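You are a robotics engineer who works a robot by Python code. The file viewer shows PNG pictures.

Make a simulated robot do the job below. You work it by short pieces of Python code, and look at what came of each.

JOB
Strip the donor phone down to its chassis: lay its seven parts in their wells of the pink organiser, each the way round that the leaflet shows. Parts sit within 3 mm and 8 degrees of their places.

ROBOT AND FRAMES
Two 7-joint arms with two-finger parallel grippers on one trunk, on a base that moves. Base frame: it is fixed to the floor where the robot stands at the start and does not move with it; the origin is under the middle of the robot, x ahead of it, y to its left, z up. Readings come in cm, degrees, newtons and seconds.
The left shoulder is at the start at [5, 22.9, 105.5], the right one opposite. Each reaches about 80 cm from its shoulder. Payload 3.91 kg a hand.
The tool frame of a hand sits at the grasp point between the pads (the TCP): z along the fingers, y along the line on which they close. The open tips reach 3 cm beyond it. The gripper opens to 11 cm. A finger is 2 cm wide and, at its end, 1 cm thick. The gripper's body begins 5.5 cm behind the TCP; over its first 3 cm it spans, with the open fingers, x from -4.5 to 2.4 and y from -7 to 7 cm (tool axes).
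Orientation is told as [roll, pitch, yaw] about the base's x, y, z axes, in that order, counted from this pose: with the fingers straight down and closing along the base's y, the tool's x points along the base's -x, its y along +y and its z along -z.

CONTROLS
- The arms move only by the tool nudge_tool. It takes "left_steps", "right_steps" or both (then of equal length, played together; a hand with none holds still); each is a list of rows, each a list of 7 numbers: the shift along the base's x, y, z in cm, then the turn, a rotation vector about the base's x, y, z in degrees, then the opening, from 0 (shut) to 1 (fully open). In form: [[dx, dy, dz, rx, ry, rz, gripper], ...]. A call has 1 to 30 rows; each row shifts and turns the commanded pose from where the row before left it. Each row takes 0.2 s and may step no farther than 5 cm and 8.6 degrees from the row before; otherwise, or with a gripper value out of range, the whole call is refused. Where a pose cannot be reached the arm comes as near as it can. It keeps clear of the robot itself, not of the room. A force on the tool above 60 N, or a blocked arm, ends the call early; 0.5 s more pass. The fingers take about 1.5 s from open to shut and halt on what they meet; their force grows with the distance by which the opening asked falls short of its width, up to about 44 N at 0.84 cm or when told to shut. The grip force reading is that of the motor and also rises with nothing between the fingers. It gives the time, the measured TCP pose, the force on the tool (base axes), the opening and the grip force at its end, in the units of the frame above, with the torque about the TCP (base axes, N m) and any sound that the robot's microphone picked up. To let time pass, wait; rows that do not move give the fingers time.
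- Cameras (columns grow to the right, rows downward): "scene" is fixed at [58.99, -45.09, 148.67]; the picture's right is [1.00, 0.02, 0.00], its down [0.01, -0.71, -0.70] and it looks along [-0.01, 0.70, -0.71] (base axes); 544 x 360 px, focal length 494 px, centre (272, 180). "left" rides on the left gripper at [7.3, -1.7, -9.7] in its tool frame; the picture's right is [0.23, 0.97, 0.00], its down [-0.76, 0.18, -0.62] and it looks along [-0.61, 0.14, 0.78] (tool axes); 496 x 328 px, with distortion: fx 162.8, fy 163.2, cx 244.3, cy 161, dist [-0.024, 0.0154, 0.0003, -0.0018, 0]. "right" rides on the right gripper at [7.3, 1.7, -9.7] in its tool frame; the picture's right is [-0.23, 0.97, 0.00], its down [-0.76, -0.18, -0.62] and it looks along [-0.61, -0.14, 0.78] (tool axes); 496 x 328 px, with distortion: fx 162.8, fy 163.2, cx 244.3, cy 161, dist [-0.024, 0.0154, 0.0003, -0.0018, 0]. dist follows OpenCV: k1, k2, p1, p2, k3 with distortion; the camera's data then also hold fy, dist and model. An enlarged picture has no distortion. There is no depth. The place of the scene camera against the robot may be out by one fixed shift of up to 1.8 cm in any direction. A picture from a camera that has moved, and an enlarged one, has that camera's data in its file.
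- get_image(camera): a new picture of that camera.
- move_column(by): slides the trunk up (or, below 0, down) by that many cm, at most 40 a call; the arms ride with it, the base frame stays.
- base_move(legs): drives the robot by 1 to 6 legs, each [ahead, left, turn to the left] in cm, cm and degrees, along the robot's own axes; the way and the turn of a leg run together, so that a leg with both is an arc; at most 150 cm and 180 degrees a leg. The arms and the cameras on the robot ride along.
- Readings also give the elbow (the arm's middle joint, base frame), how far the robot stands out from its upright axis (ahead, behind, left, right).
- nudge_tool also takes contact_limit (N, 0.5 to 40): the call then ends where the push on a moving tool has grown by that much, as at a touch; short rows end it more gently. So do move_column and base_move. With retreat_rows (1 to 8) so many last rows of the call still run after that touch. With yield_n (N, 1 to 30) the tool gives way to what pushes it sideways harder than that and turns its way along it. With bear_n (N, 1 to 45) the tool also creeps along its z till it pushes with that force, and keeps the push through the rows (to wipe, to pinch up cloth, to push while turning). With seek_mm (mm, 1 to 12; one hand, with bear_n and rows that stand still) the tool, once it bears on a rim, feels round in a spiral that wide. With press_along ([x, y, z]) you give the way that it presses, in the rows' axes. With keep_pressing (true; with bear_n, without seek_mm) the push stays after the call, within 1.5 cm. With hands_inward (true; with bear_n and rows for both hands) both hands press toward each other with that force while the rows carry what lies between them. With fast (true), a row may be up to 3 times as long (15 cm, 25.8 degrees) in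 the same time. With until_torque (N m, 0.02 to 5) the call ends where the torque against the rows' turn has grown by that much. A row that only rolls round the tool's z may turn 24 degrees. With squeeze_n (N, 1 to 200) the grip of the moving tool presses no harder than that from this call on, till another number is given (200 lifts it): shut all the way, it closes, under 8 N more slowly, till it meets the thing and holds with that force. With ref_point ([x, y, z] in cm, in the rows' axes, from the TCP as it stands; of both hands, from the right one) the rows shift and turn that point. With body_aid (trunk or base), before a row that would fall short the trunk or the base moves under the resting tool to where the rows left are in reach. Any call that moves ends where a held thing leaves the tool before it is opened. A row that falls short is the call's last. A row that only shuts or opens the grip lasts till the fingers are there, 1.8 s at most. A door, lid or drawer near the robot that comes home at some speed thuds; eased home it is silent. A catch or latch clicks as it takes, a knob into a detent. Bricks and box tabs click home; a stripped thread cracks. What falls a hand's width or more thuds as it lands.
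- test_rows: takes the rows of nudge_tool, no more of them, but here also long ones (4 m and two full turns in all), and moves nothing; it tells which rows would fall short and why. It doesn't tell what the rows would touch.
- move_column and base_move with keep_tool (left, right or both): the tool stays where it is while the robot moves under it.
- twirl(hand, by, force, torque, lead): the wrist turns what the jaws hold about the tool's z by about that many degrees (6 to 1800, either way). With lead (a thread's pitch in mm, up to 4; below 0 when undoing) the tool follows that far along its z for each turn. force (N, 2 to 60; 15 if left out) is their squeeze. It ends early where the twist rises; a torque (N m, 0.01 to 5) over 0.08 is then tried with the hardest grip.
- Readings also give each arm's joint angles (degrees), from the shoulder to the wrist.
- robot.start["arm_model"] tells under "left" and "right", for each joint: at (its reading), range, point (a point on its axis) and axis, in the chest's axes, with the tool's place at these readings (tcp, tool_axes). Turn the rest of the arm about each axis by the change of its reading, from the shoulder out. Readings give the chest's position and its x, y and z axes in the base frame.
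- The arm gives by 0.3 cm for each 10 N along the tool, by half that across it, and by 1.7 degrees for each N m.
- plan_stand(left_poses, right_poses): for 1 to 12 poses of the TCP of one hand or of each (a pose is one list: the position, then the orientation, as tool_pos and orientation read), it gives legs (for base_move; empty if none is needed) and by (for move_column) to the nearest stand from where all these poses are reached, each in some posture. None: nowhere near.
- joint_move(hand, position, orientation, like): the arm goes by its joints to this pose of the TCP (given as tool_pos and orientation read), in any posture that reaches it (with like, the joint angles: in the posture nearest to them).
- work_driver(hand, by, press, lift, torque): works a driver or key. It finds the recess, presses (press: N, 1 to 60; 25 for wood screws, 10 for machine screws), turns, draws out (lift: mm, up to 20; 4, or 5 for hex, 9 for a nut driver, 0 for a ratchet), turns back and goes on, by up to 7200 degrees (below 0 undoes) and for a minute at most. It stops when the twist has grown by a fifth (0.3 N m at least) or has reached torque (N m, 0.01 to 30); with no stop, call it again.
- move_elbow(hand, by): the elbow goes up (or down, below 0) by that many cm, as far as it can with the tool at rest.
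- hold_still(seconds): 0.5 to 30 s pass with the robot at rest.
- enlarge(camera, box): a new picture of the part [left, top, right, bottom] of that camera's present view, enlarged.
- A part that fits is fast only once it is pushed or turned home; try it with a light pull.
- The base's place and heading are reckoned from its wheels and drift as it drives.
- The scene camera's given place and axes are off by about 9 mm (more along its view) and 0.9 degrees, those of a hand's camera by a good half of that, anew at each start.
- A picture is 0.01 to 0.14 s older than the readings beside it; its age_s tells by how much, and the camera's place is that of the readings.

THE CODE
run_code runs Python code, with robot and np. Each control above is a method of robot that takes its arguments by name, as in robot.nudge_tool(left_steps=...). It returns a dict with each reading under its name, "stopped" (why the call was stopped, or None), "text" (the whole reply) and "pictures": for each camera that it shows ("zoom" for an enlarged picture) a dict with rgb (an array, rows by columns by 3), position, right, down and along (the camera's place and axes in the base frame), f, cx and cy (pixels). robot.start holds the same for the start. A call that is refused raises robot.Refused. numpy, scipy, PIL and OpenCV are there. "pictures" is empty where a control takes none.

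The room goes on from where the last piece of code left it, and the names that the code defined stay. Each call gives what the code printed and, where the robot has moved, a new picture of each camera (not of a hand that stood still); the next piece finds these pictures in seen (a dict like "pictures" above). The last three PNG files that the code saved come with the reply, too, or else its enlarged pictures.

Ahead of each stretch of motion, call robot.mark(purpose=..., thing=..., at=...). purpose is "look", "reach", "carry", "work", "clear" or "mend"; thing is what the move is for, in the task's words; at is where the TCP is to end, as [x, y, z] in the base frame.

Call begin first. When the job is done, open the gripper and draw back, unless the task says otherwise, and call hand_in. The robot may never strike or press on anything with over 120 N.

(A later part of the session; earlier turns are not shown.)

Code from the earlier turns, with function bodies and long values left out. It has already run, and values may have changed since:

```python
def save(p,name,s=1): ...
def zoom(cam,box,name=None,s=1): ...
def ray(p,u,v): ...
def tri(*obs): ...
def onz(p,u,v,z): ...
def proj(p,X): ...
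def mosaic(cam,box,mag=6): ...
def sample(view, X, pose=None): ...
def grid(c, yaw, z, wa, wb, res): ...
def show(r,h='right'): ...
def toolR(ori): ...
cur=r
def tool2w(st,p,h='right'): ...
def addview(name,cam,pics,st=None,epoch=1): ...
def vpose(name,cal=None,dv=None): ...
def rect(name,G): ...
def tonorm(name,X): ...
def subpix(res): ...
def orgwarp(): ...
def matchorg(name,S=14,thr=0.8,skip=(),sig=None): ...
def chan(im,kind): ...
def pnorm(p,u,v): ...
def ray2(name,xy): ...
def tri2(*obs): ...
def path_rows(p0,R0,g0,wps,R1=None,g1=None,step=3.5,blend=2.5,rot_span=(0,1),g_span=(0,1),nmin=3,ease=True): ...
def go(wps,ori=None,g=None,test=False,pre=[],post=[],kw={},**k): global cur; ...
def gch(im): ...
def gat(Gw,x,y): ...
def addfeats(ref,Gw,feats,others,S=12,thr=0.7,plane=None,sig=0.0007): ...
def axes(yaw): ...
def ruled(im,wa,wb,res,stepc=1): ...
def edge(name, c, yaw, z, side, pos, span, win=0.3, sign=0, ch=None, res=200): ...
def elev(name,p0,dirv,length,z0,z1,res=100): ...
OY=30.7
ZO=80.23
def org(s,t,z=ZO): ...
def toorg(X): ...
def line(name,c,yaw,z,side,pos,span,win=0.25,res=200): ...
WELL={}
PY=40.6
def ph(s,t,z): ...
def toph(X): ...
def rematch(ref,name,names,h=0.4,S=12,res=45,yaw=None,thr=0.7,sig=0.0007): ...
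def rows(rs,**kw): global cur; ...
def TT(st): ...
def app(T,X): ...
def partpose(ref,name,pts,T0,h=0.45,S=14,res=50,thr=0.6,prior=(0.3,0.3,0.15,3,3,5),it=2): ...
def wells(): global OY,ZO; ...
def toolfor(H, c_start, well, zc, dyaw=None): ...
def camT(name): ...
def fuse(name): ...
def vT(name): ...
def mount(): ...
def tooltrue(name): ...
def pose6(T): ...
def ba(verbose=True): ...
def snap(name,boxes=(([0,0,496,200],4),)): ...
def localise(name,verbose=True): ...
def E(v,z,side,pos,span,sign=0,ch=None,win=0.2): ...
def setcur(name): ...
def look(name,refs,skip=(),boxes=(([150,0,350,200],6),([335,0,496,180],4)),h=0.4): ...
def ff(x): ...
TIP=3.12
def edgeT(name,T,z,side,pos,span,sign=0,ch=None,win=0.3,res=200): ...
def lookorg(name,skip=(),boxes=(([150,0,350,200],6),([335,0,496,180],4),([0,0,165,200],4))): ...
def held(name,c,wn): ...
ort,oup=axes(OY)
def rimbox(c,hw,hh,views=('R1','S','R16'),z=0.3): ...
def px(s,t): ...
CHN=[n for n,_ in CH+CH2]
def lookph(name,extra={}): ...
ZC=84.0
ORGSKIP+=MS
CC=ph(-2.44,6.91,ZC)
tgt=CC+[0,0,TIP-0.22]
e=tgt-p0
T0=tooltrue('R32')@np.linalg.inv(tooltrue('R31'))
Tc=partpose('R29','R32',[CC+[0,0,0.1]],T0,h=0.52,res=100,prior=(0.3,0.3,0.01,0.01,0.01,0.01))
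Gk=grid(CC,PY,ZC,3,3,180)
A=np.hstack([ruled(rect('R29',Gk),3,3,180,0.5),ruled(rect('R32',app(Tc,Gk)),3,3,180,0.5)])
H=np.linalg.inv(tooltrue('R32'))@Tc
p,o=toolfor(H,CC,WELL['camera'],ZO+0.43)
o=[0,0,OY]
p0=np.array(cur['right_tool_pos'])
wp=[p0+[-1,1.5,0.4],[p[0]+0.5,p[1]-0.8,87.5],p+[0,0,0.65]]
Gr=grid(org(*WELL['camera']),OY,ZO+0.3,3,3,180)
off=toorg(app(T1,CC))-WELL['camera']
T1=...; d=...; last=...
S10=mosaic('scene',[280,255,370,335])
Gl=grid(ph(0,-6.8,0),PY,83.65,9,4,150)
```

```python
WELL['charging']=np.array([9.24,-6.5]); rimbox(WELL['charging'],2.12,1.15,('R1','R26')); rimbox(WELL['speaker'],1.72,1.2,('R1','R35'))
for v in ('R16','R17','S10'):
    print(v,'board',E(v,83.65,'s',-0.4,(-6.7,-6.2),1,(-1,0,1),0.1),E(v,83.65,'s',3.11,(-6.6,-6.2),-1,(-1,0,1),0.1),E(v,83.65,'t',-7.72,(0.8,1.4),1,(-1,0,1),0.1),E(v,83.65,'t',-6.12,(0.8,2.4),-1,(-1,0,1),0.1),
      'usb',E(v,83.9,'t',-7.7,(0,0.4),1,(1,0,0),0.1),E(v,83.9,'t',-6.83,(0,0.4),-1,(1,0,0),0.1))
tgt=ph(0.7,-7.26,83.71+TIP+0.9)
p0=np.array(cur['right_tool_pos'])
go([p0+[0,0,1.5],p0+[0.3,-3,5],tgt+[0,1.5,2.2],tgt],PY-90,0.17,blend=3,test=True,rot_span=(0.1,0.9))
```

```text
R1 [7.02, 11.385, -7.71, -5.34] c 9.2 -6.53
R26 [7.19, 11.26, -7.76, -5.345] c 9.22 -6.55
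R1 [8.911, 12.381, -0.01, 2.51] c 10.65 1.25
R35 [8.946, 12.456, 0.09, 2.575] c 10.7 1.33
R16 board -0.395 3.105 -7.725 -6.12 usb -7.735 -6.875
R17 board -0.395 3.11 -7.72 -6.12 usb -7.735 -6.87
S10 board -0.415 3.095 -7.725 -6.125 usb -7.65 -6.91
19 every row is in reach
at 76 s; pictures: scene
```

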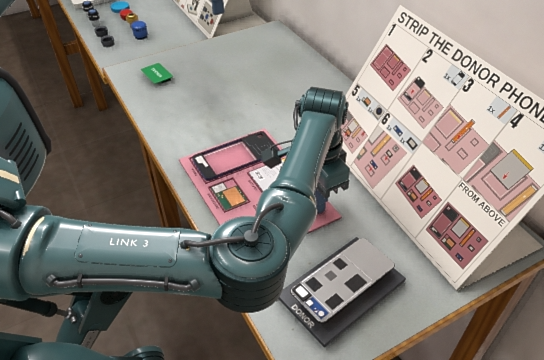

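```python
KC=ph(1.355,-6.92,83.65)
ORGSKIP+=['o9']
robot.mark(purpose='clear',thing='camera',at=(p0+[0,0,1.5]).tolist())
rows([[0,0,0,0,0,0,0.19],[0,0,0.5,0,0,0,0.19],[0,0,1.0,0,0,0,0.19]])
p0=np.array(cur['right_tool_pos']); tgt=ph(0.7,-7.29,83.71+TIP+0.9)
robot.mark(purpose='reach',thing='charging board',at=(tgt-[0,0,0.9]).tolist())
go([p0+[0.3,-3,4],tgt+[0,1.5,2.2],tgt],PY-90,0.16,blend=3,rot_span=(0.03,0.92))
def lookph(name,extra={},boxes=(([150,0,350,200],6),([335,0,496,200],4),([0,0,165,200],4))):
    snap(name,boxes); matchorg(name,S=10,skip=['o0','o1','o2','o3','o4','o19','o20','o21']+ORGSKIP)
    import io,contextlib
    with contextlib.redirect_stdout(io.StringIO()):
        rematch('S6',name,CHN,h=0.18,S=12,res=70,thr=0.85)
        for ref,names in extra.items(): rematch(ref,name,names,h=0.4)
    localise(name); setcur(name); p=np.array(cur['right_tool_pos']); print('tool in phone',toph(p),'tip z',(p[2]-TIP).round(2))
lookph('R36',{'R7':['sp0']})
S11=mosaic('scene',[265,185,345,240]); addview('S11','scene',S11)
save(ruled(rect('R36',grid(ph(0,-5.5,0),PY,83.65,9,7,130)),9,7,130,0.5),'a.png')
save(ruled(rect('S11',Gr),3,3,180,0.5),'b.png')
```

```text
t 76.8 stopped None | pos [65.95, 16.39, 85.4] ori [-0.2, -0.3, 30.9] F [0.3, -1.1, 0.0] T [-0.04, 0.03, 0.06] w 2.12 gf 0.0 q [84.4, 33.4, -84.2, 78.4, -95.4, 91.6, -135.9]
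t 80.6 stopped None | pos [64.14, -5.93, 87.7] ori [0.2, 0.0, -49.6] F [-0.4, 0.2, -0.1] T [0.0, 0.01, 0.06] w 1.84 gf 0.1 q [81.4, 73.3, -78.9, 107.2, -91.6, 93.2, -66.6]
  > right joints allow a turn about the tool's z of: [230.0, -100.0]
loc R36 18 d [-0.06  0.01 -0.08  0.02 -0.    0.01] med 0.21 tool [64.06 -5.98 87.73] [  0.23   0.1  -49.55]
tool in phone [ 0.72 -7.57] tip z 84.61
at 81 s; pictures: scene, right, a.png, b.png
```

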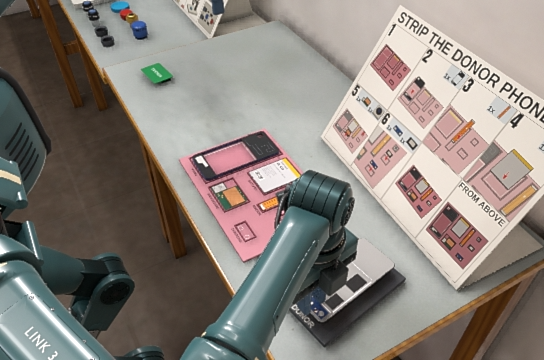

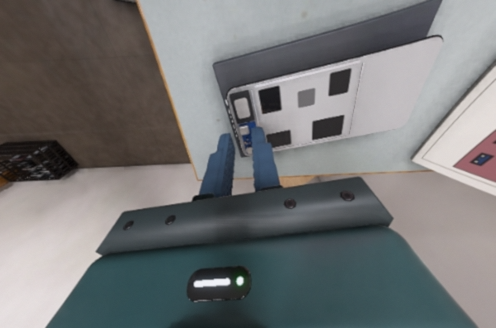

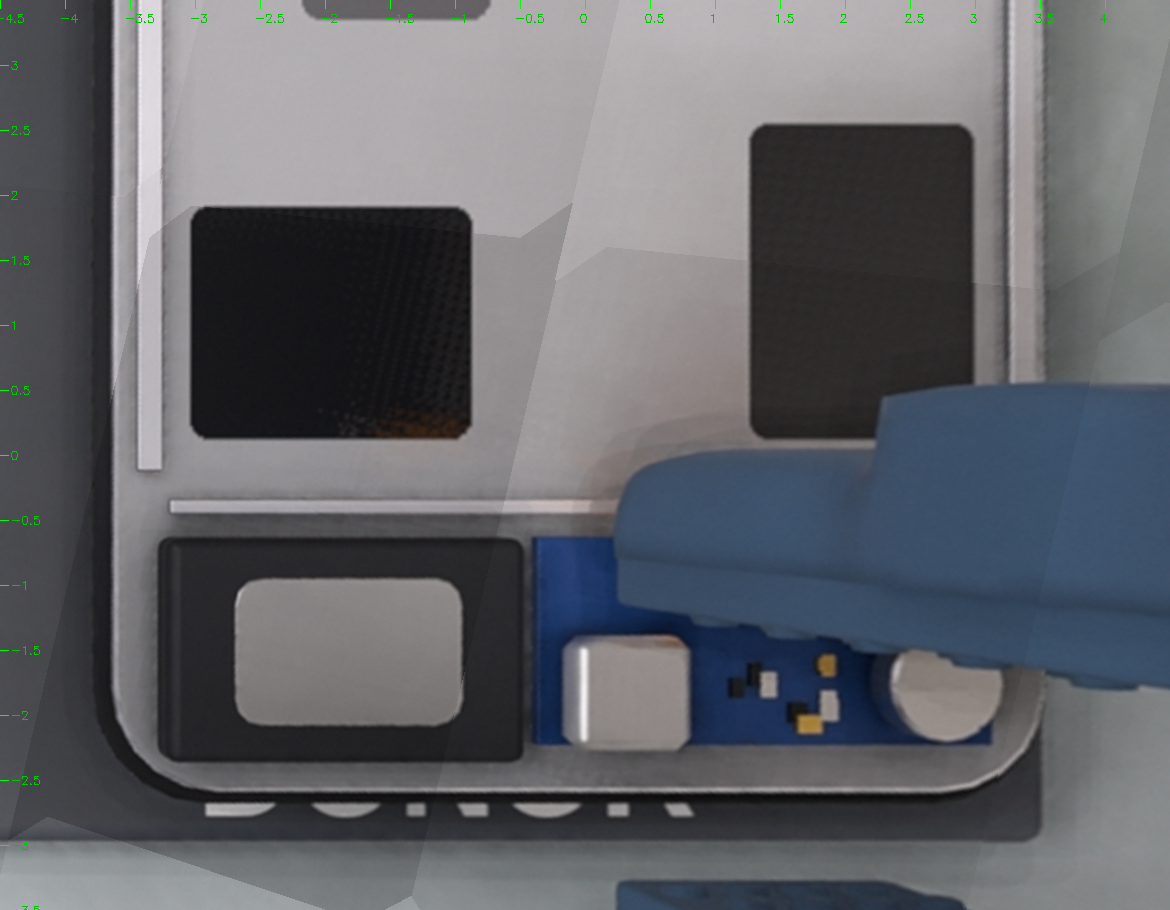

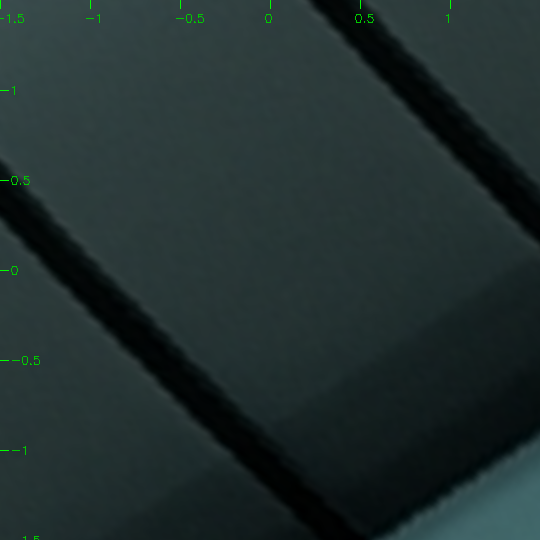

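```python
tgt=ph(0.7,-7.33,83.74+TIP)
go([tgt+[0,0,0.45],tgt],PY-90,0.16,step=0.5,blend=0.3)
lookph('R37',{'R7':['sp0']})
save(zoom('right',[205,100,290,160]),'a.png',2)
```

```text
t 81.5 stopped None | pos [64.29, -5.68, 86.85] ori [-0.2, 0.3, -49.4] F [-0.3, -0.3, 0.1] T [-0.02, 0.0, -0.02] w 1.84 gf 0.0 q [80.5, 72.7, -79.3, 106.3, -91.8, 92.4, -66.9]
  > right joints allow a turn about the tool's z of: [230.0, -100.0]
loc R37 17 d [-0.11  0.08  0.04 -0.02 -0.09 -0.01] med 0.4 tool [64.21 -5.82 86.91] [ -0.28   0.28 -49.53]
tool in phone [ 0.7  -7.35] tip z 83.79
at 82 s; pictures: scene, right, a.png
```

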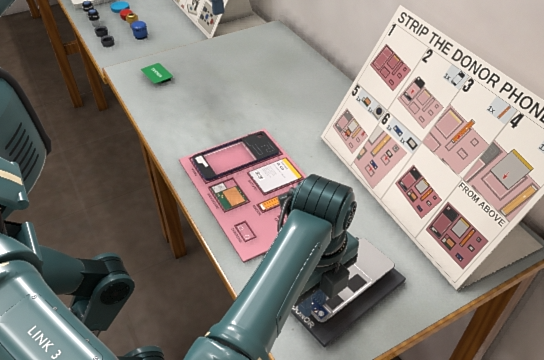

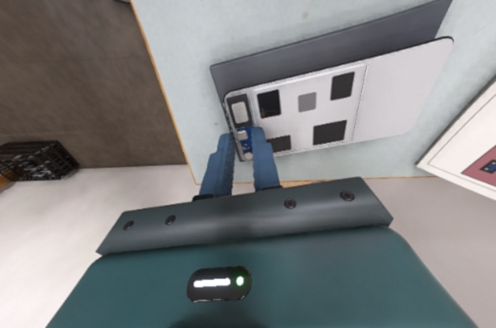

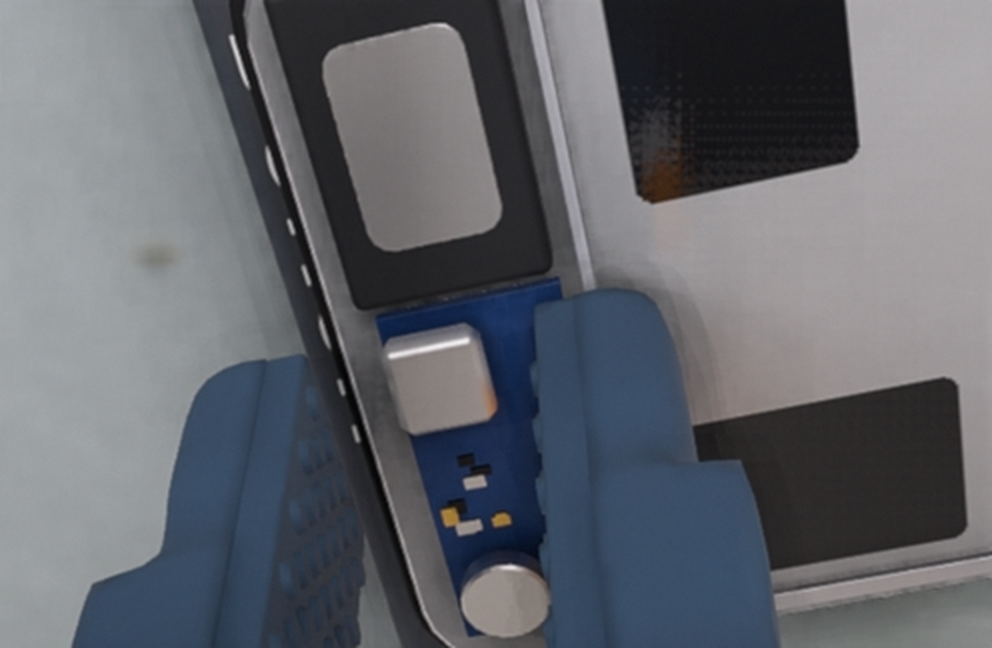

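```python
rt,up=axes(PY); d=0.03*up
robot.mark(purpose='work',thing='charging board',at=(np.array(cur['right_tool_pos'])+[0,0,1.3]).tolist())
rows([[d[0],d[1],-0.06,0,0,0,0.13],[0,0,0,0,0,0,0]],squeeze_n=14)
lookph('R38',{'R7':['sp0']})
save(zoom('right',[205,100,290,160]),'a.png',2)
if 0.65<cur['right_grip_width']<1.0:
    rows([[0,0,d,0,0,0,0] for d in (0.1,0.15,0.2,0.25,0.3,0.3)],contact_limit=12)
    lookph('R39',{'R7':['sp0']})
    save(zoom('right',[205,100,290,160]),'b.png',2)
```

```text
t 82.7 stopped None | pos [64.31, -5.67, 86.84] ori [-0.2, 0.3, -49.4] F [0.2, -0.6, 0.4] T [-0.01, 0.01, -0.01] w 0.75 gf 28.4 q [80.5, 72.7, -79.3, 106.3, -91.9, 92.4, -66.8]
  > heard: pop
loc R38 4 d [-0.12  0.05  0.03 -0.05 -0.12 -0.01] med 0.3 tool [64.2  -5.8  86.89] [ -0.29   0.25 -49.55]
tool in phone [ 0.67 -7.34] tip z 83.77
t 84.4 stopped None | pos [64.33, -5.68, 88.09] ori [-0.2, 0.3, -49.4] F [-0.3, -0.6, -0.4] T [0.0, -0.01, 0.0] w 0.75 gf 28.5 q [81.8, 72.4, -78.3, 105.9, -91.0, 94.4, -66.9]
loc R39 19 d [ 0.    0.04  0.04  0.04 -0.08  0.05] med 0.43 tool [64.34 -5.72 88.17] [ -0.16   0.31 -49.51]
tool in phone [ 0.7  -7.18] tip z 85.05
at 84 s; pictures: scene, right, a.png, b.png
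```

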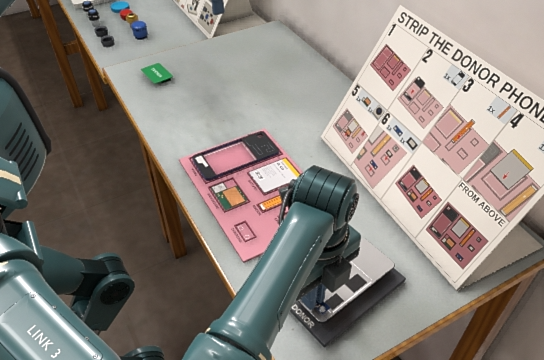

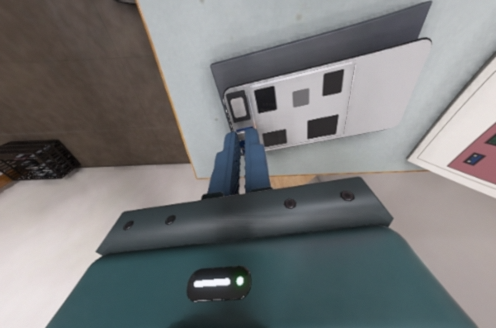

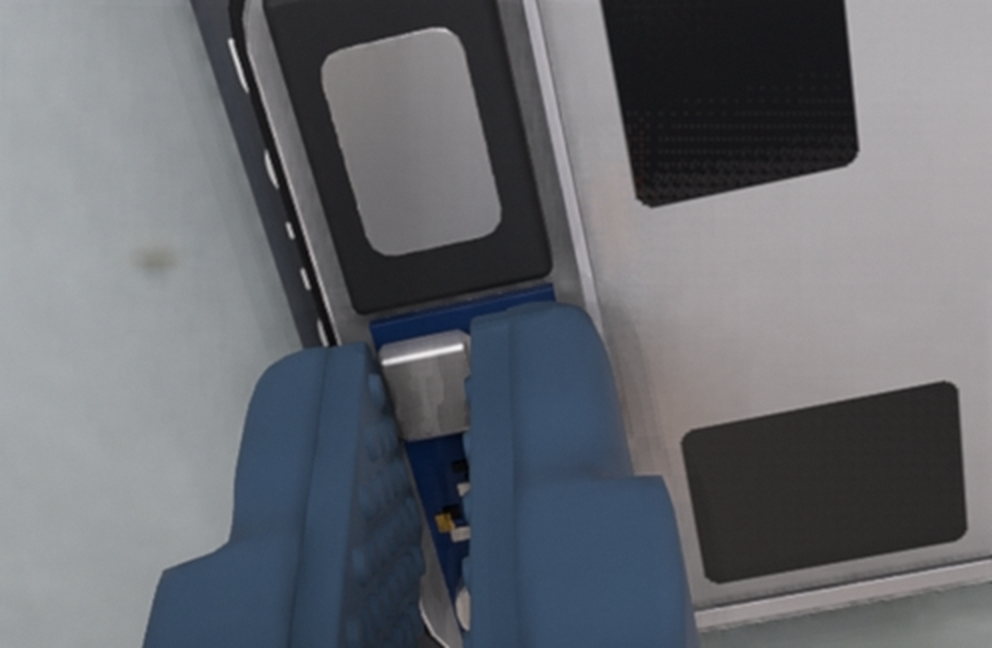

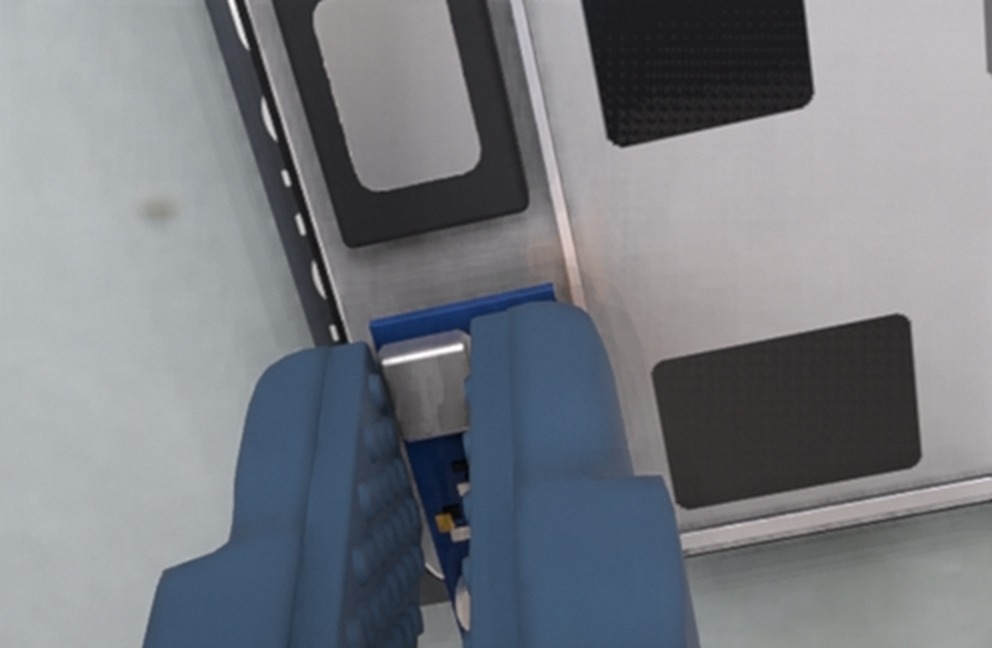

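```python
T0=tooltrue('R39')@np.linalg.inv(tooltrue('R38'))
BL=(-1,0,1)
e=[edgeT('R39',T0,83.65,'t',-7.72,(-0.42,-0.3),1,BL,0.15),edgeT('R39',T0,83.65,'t',-7.72,(1.0,1.3),1,BL,0.15),edgeT('R39',T0,83.65,'t',-7.72,(2.2,2.8),1,BL,0.15),edgeT('R39',T0,83.65,'s',-0.43,(-7.6,-7.3),1,BL,0.15),edgeT('R39',T0,83.65,'s',-0.43,(-6.6,-6.3),1,BL,0.15)]
e0=[edgeT('R37',np.eye(4),83.65,'t',-7.72,(-0.42,-0.3),1,BL,0.15),edgeT('R37',np.eye(4),83.65,'t',-7.72,(1.0,1.3),1,BL,0.15),edgeT('R37',np.eye(4),83.65,'t',-7.72,(2.2,2.8),1,BL,0.15),edgeT('R37',np.eye(4),83.65,'s',-0.43,(-7.6,-7.3),1,BL,0.15),edgeT('R37',np.eye(4),83.65,'s',-0.43,(-6.6,-6.3),1,BL,0.15)]
print(e,e0)
Gk=grid(KC,PY,83.65,5,3,200)
save(np.vstack([ruled(rect('R37',Gk),5,3,200,0.5),ruled(rect('R39',app(T0,Gk)),5,3,200,0.5)]),'a.png')
Gr=grid(org(9.22,-6.52),OY,ZO+0.3,5,3,200)
save(np.vstack([ruled(rect('R1',Gr),5,3,200,0.5),ruled(rect('R26',Gr),5,3,200,0.5)]),'b.png')
```

```text
[-7.78, -7.78, -7.605, -0.4, -0.4] [-7.735, -7.735, -7.745, -0.41, -0.375]
at 84 s; pictures: a.png, b.png
```

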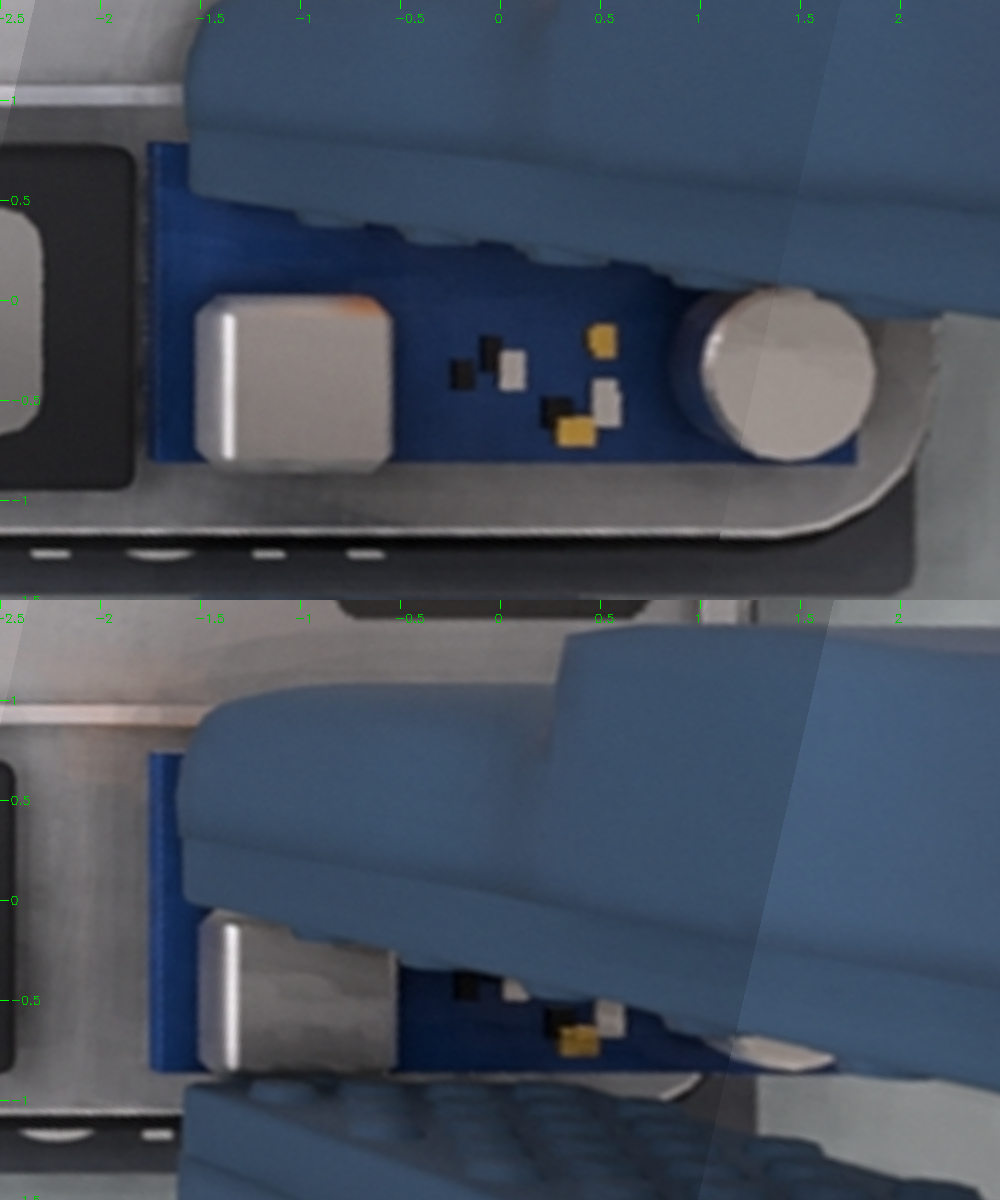

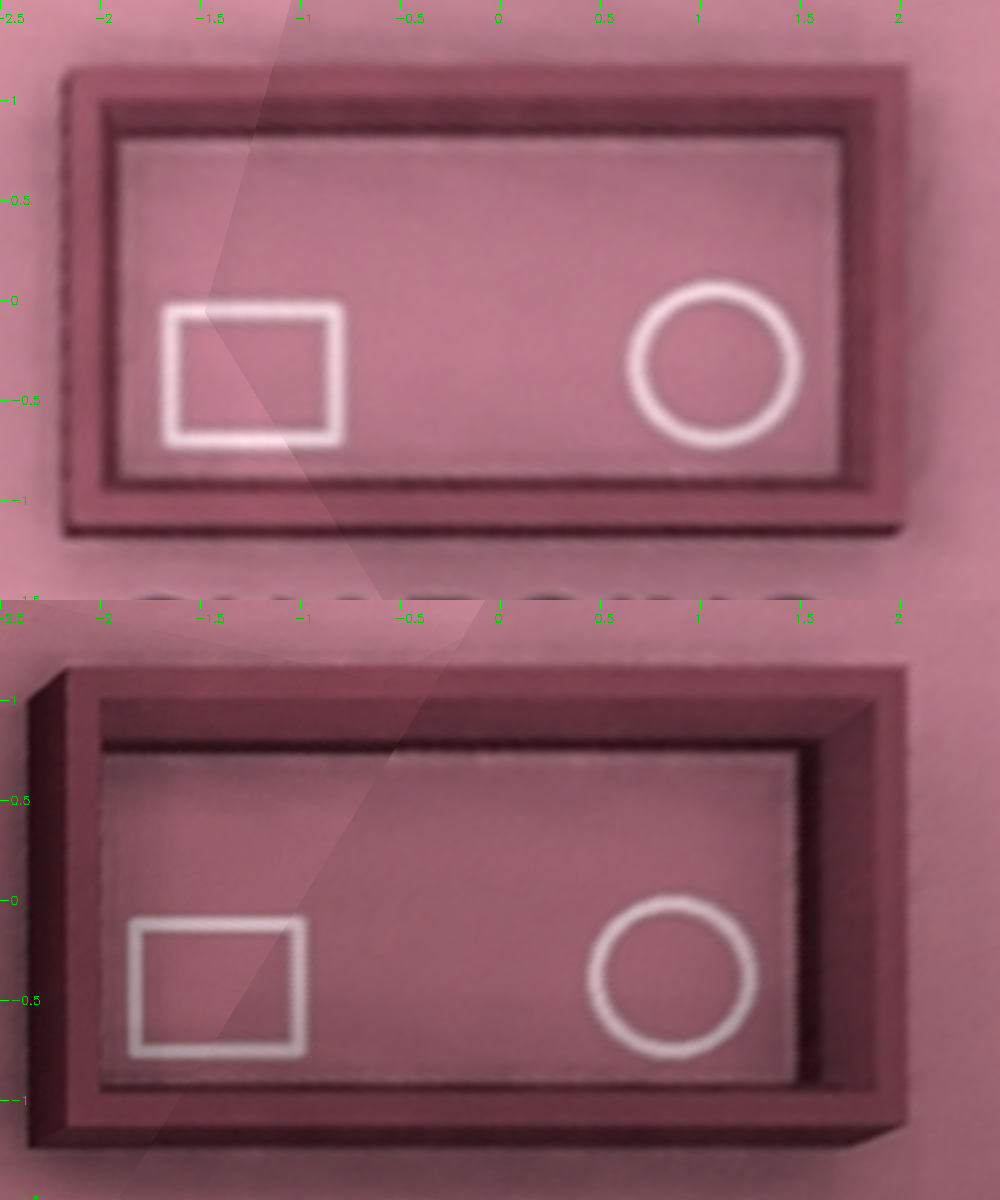

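```python
WELL['charging']=np.array([9.155,-6.50])
D=np.eye(4); D[:3,3]=-0.055*up+0.01*rt
H=np.linalg.inv(tooltrue('R39'))@T0@D; print(app(H,KC))
p,o=toolfor(H,KC,WELL['charging'],ZO+0.08); print(p,o)
p0=np.array(cur['right_tool_pos'])
wp=[p0+[-1,1.5,0.4],[p[0]+0.6,p[1]-1,87.5],p+[0,0,0.75]]
robot.mark(purpose='carry',thing='charging board',at=p.tolist())
go(wp,o,blend=2.5,step=2.5)
B2=(([150,0,350,200],6),([335,0,496,200],4),([0,0,165,200],4))
lookorg('R40',skip=ORGSKIP+['o11','o12'],boxes=B2); T1=held('R40',KC,'charging')
Gr=grid(org(*WELL['charging']),OY,ZO+0.3,6,4,160)
save(ruled(rect('R40',Gr),6,4,160,0.5),'a.png')
Gcw=grid(org(*WELL['camera']),OY,ZO+0.3,3,3,180); save(ruled(rect('R40',Gcw),3,3,180,0.5),'b.png')
```

```text
[-0.7   0.38  3.23]
[52.61 11.02 83.8 ] [ -0.29   0.25 -59.5 ]
t 87.5 stopped None | pos [52.47, 11.1, 84.5] ori [-0.3, 0.1, -59.1] F [0.2, -0.1, 0.3] T [0.0, 0.03, 0.01] w 0.75 gf 28.0 q [81.0, 46.0, -84.6, 114.9, -95.6, 91.7, -22.0]
  > right joints allow a turn about the tool's z of: [190.0, -150.0]
loc R40 5 d [-0.01  0.06  0.04 -0.08 -0.05  0.06] med 0.11 tool [52.48 11.02 84.51] [ -0.39  -0.   -59.24]
['o10', 't1', 't3', 't4', 't5'] tool in org [ 8.4  -6.97] tip above floor 0.91
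part [ 9.1  -6.61] off [-0.06 -0.11] z above floor 0.79 yaw off 0.26 pitch -0.1
at 88 s; pictures: scene, right, a.png, b.png
```

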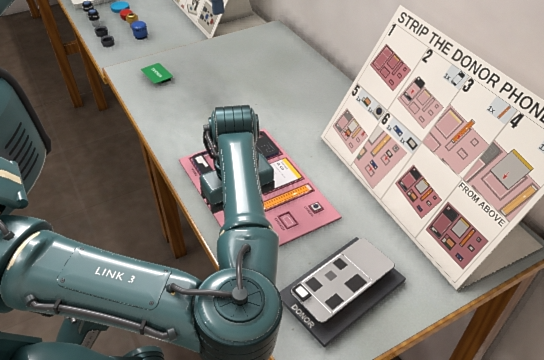

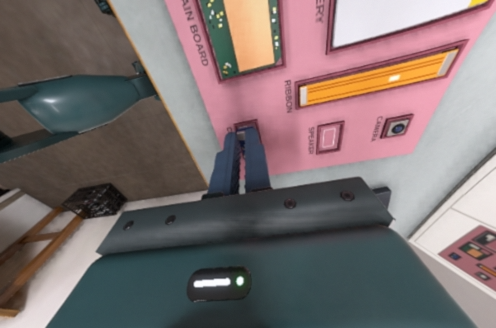

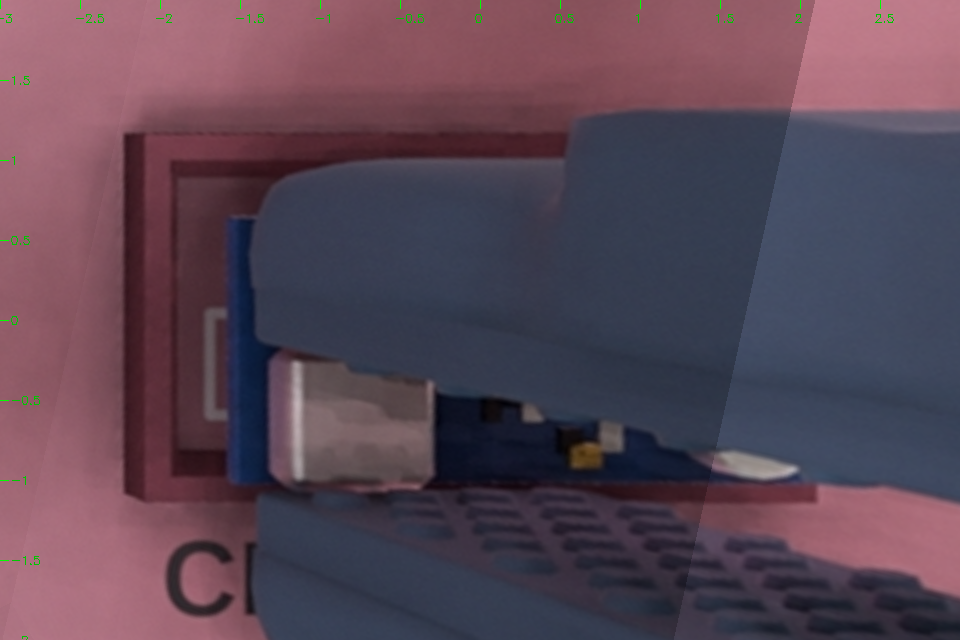

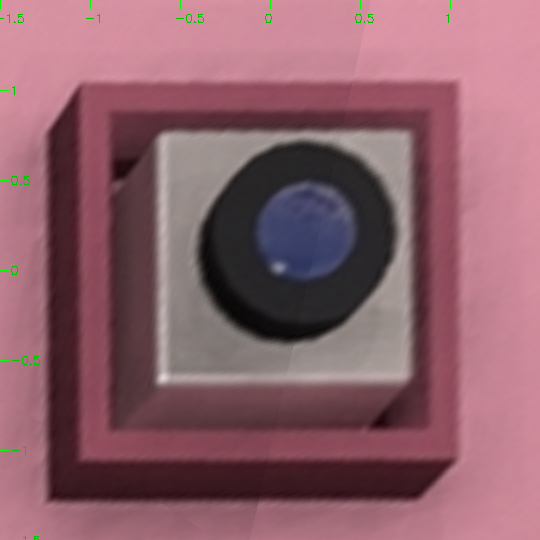

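```python
WELL['charging']=np.array([9.155,-6.48])
d=0.02*ort+0.09*oup
rows([[d[0]*.7,d[1]*.7,-0.14,0,0,0,0],[d[0]*.3,d[1]*.3,-0.18,0,0,0,0]])
lookorg('R41',skip=ORGSKIP+['o11','o12'],boxes=B2); T1=held('R41',KC,'charging')
off=toorg(app(T1,KC))-WELL['charging']; last='R41'
if np.abs(off).max()<0.12:
    d=-0.3*(off[0]*ort+off[1]*oup)
    rows([[d[0],d[1],-0.12,0,0,0,0],[0,0,-0.1,0,0,0,0],[0,0,-0.07,0,0,0,0],[0,0,-0.05,0,0,0,0]],contact_limit=2)
    lookorg('R42',skip=ORGSKIP+['o11','o12'],boxes=B2); T1=held('R42',KC,'charging'); last='R42'
save(ruled(rect(last,Gr),6,4,160,0.5),'a.png')
Gs=grid(ph(-1.96,-6.92,0),PY,83.99,4,3,180)
save(np.hstack([ruled(rect('R39',Gs),4,3,180,0.5),ruled(rect('R17',Gs),4,3,180,0.5)]),'b.png')
Gsw=grid(org(*WELL['speaker']),OY,ZO+0.3,4,3,180)
save(np.hstack([ruled(rect(last,Gsw),4,3,180,0.5),ruled(rect('R35',Gsw),4,3,180,0.5)]),'c.png')
```

```text
t 88.2 stopped None | pos [52.69, 11.03, 84.15] ori [-0.4, 0.1, -59.2] F [0.5, -0.5, -0.6] T [0.05, 0.04, -0.02] w 0.75 gf 28.4 q [80.7, 46.0, -84.8, 114.5, -96.0, 91.4, -22.3]
loc R41 5 d [-0.07 -0.   -0.05  0.   -0.04  0.04] med 0.29 tool [52.63 11.03 84.17] [ -0.43   0.09 -59.27]
['o10', 't1', 't3', 't4', 't5'] tool in org [ 8.47 -6.84] tip above floor 0.57
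part [ 9.17 -6.49] off [ 0.01 -0.01] z above floor 0.45 yaw off 0.23 pitch -0.14
t 89.9 stopped stopped in row 4 (right hand): the force on the tool changed by as much as was asked; the commanded pose now lies on the row's line, as far along as the tool got | pos [52.52, 11.09, 83.89] ori [-0.3, 0.1, -59.1] F [0.3, -0.6, 1.1] T [0.01, 0.03, 0.01] w 0.75 gf 28.6 q [80.4, 46.0, -84.9, 114.6, -96.4, 91.1, -22.2]
  > stopped in row 4 (right hand): the force on the tool changed by as much as was asked; the commanded pose now lies on the row's line, as far along as the tool got
loc R42 5 d [ 0.04  0.01  0.09 -0.05 -0.03  0.07] med 0.18 tool [52.55 11.03 83.88] [ -0.38   0.06 -59.26]
['o10', 't1', 't3', 't4', 't5'] tool in org [ 8.42 -6.91] tip above floor 0.28
part [ 9.13 -6.55] off [-0.03 -0.07] z above floor 0.16 yaw off 0.24 pitch -0.09
at 90 s; pictures: scene, right, a.png, b.png, c.png
```

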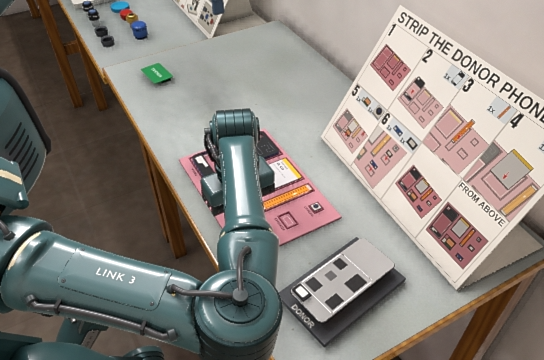

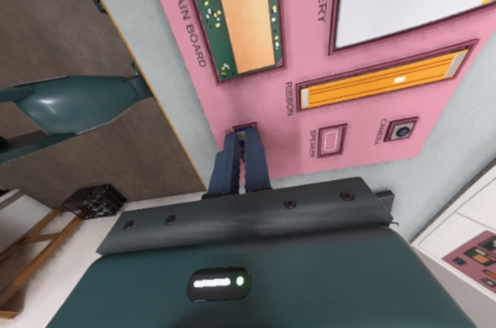

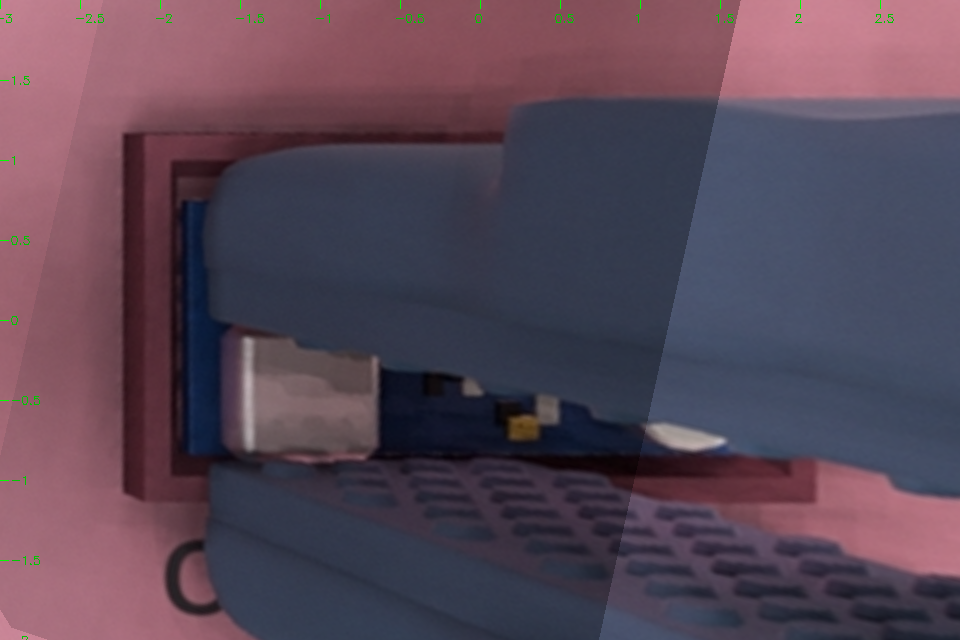

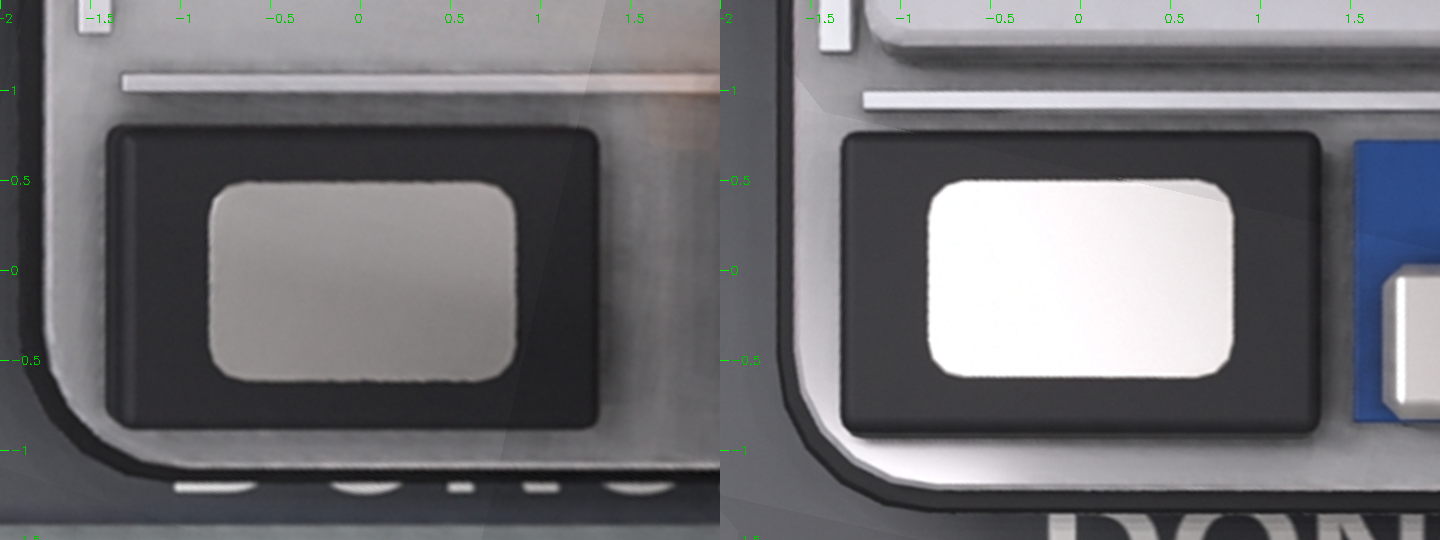

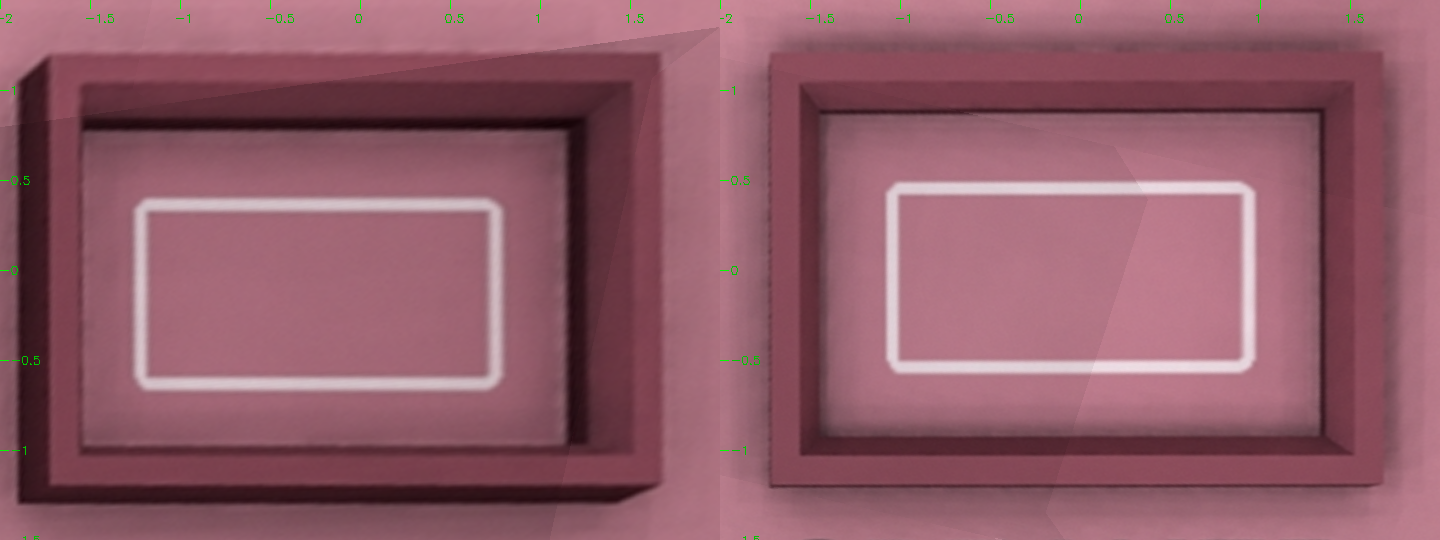

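```python
SC=ph(-1.95,-6.97,83.99); WELL['speaker']=WELL['speaker']+[-0.02,0]
ORGSKIP+=['o11','o12']
p0=np.array(cur['right_tool_pos'])
robot.mark(purpose='clear',thing='charging board',at=(p0+[0,0,1.5]).tolist())
rows([[0,0,0,0,0,0,0.135],[0,0,0.5,0,0,0,0.135],[0,0,1.0,0,0,0,0.16]])
p0=np.array(cur['right_tool_pos']); tgt=SC+[0,0,TIP+0.6]
robot.mark(purpose='reach',thing='speaker',at=(SC+[0,0,TIP-0.2]).tolist())
go([p0+[0.7,-1.2,3.6],tgt+[-0.5,0.8,2],tgt],PY-90,0.235,blend=2.5,step=3)
lookph('R43')
S12=mosaic('scene',[215,205,285,255]); addview('S12','scene',S12)
save(ruled(rect('R43',Gs),4,3,180,0.5),'a.png'); save(ruled(rect('S12',Gr),6,4,160,0.5),'b.png')
```

```text
t 91.1 stopped None | pos [52.55, 11.08, 85.46] ori [-0.4, 0.1, -59.2] F [0.5, -0.5, 0.5] T [-0.01, -0.01, 0.03] w 1.71 gf 0.2 q [81.8, 45.9, -83.8, 114.7, -94.5, 92.8, -22.0]
t 93.8 stopped None | pos [62.87, -3.65, 87.67] ori [0.3, -0.1, -49.6] F [0.0, 0.0, -0.2] T [0.01, 0.02, -0.06] w 2.52 gf 0.0 q [81.3, 70.5, -78.8, 109.1, -92.1, 93.5, -61.7]
  > right joints allow a turn about the tool's z of: [230.0, -110.0]
loc R43 15 d [ 0.01  0.03  0.02 -0.   -0.01  0.02] med 0.19 tool [62.86 -3.7  87.7 ] [  0.32  -0.11 -49.73]
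tool in phone [-1.79 -6.99] tip z 84.58
at 94 s; pictures: scene, right, a.png, b.png
```

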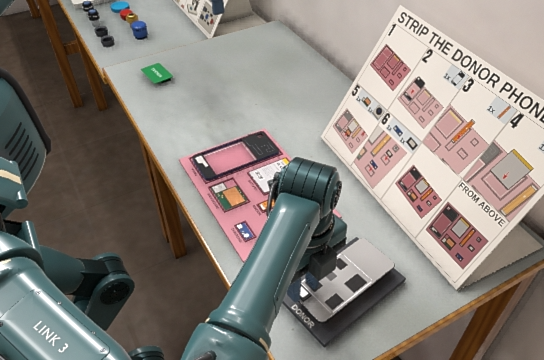

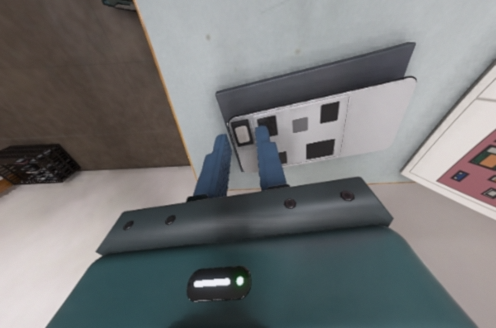

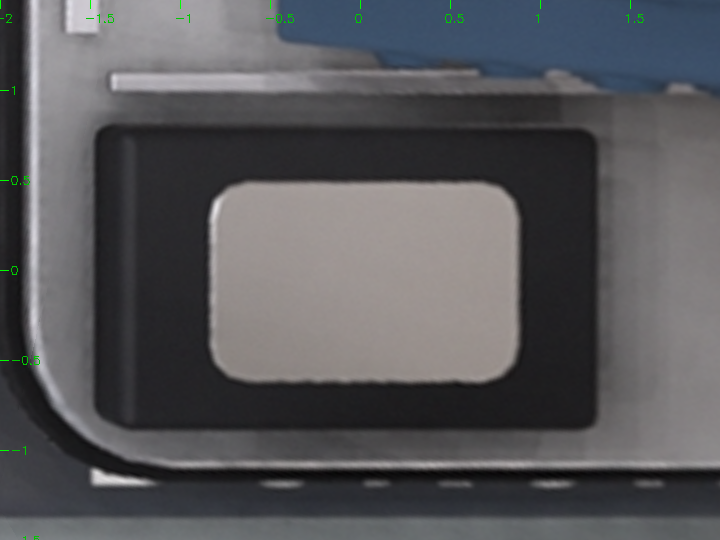

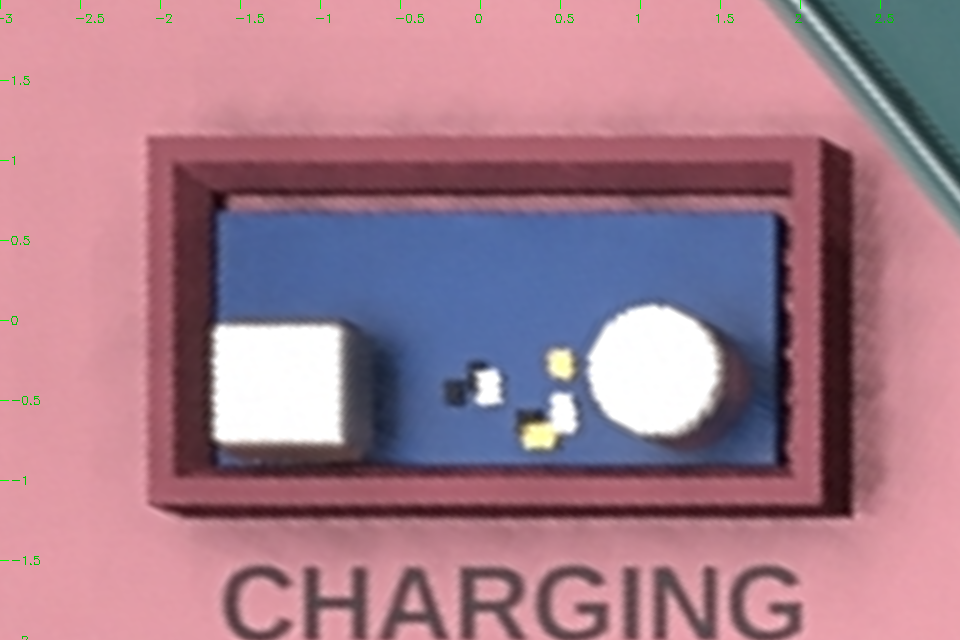

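```python
SC=ph(-1.945,-6.97,83.99)
tgt=SC+[0,0,TIP-0.22]; go([tgt],PY-90,0.225,step=0.5)
lookph('R44')
p0=np.array(cur['right_tool_pos']); e=tgt-p0; print('err',e)
if np.abs(e).max()<0.22:
    robot.mark(purpose='work',thing='speaker',at=(p0+[0,0,1.3]).tolist())
    rows([[0.5*e[0],0.5*e[1],0.7*e[2],0,0,0,0.195],[0,0,0,0,0,0,0]],squeeze_n=14)
    lookph('R45')
    if 1.5<cur['right_grip_width']<1.8:
        rows([[0,0,d,0,0,0,0] for d in (0.1,0.15,0.2,0.25,0.3,0.3)],contact_limit=12)
        lookph('R46')
        T0=tooltrue('R46')@np.linalg.inv(tooltrue('R45'))
        Gk=grid(SC,PY,83.99,4,3,180)
        save(np.hstack([ruled(rect('R43',Gk),4,3,180,0.5),ruled(rect('R46',app(T0,Gk)),4,3,180,0.5)]),'a.png')
        save(zoom('right',[200,100,290,165]),'b.png',2)
```

```text
t 94.6 stopped None | pos [62.86, -3.57, 86.73] ori [-0.1, 0.3, -49.3] F [-0.2, -0.3, 0.0] T [0.0, 0.0, -0.05] w 2.52 gf 0.1 q [80.2, 70.2, -79.2, 108.7, -92.4, 92.6, -62.3]
  > right joints allow a turn about the tool's z of: [230.0, -110.0]
loc R44 15 d [-0.08  0.05 -0.03 -0.03 -0.02 -0.03] med 0.25 tool [62.79 -3.59 86.78] [ -0.17   0.2  -49.29]
tool in phone [-1.93 -6.98] tip z 83.66
err [-0.01  0.02  0.11]
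t 96.0 stopped None | pos [62.88, -3.5, 86.91] ori [-0.2, 0.3, -49.3] F [1.4, -0.7, -0.6] T [0.0, 0.01, -0.02] w 1.61 gf 12.9 q [80.3, 70.2, -79.1, 108.7, -92.3, 92.8, -62.3]
loc R45 15 d [-0.02  0.02  0.09 -0.03 -0.05 -0.  ] med 0.21 tool [62.8  -3.59 86.89] [ -0.19   0.22 -49.34]
tool in phone [-1.92 -6.96] tip z 83.77
t 97.7 stopped None | pos [62.66, -3.61, 88.13] ori [-0.1, 0.3, -49.3] F [-0.2, -0.1, 0.4] T [0.03, 0.01, 0.02] w 1.6 gf 13.2 q [81.5, 70.2, -78.2, 108.9, -91.2, 94.6, -62.1]
  > heard: pop
loc R46 15 d [-0.01  0.08  0.02 -0.05 -0.02  0.  ] med 0.24 tool [62.73 -3.59 88.16] [ -0.13   0.21 -49.29]
tool in phone [-1.96 -7.02] tip z 85.04
at 98 s; pictures: scene, right, a.png, b.png
```

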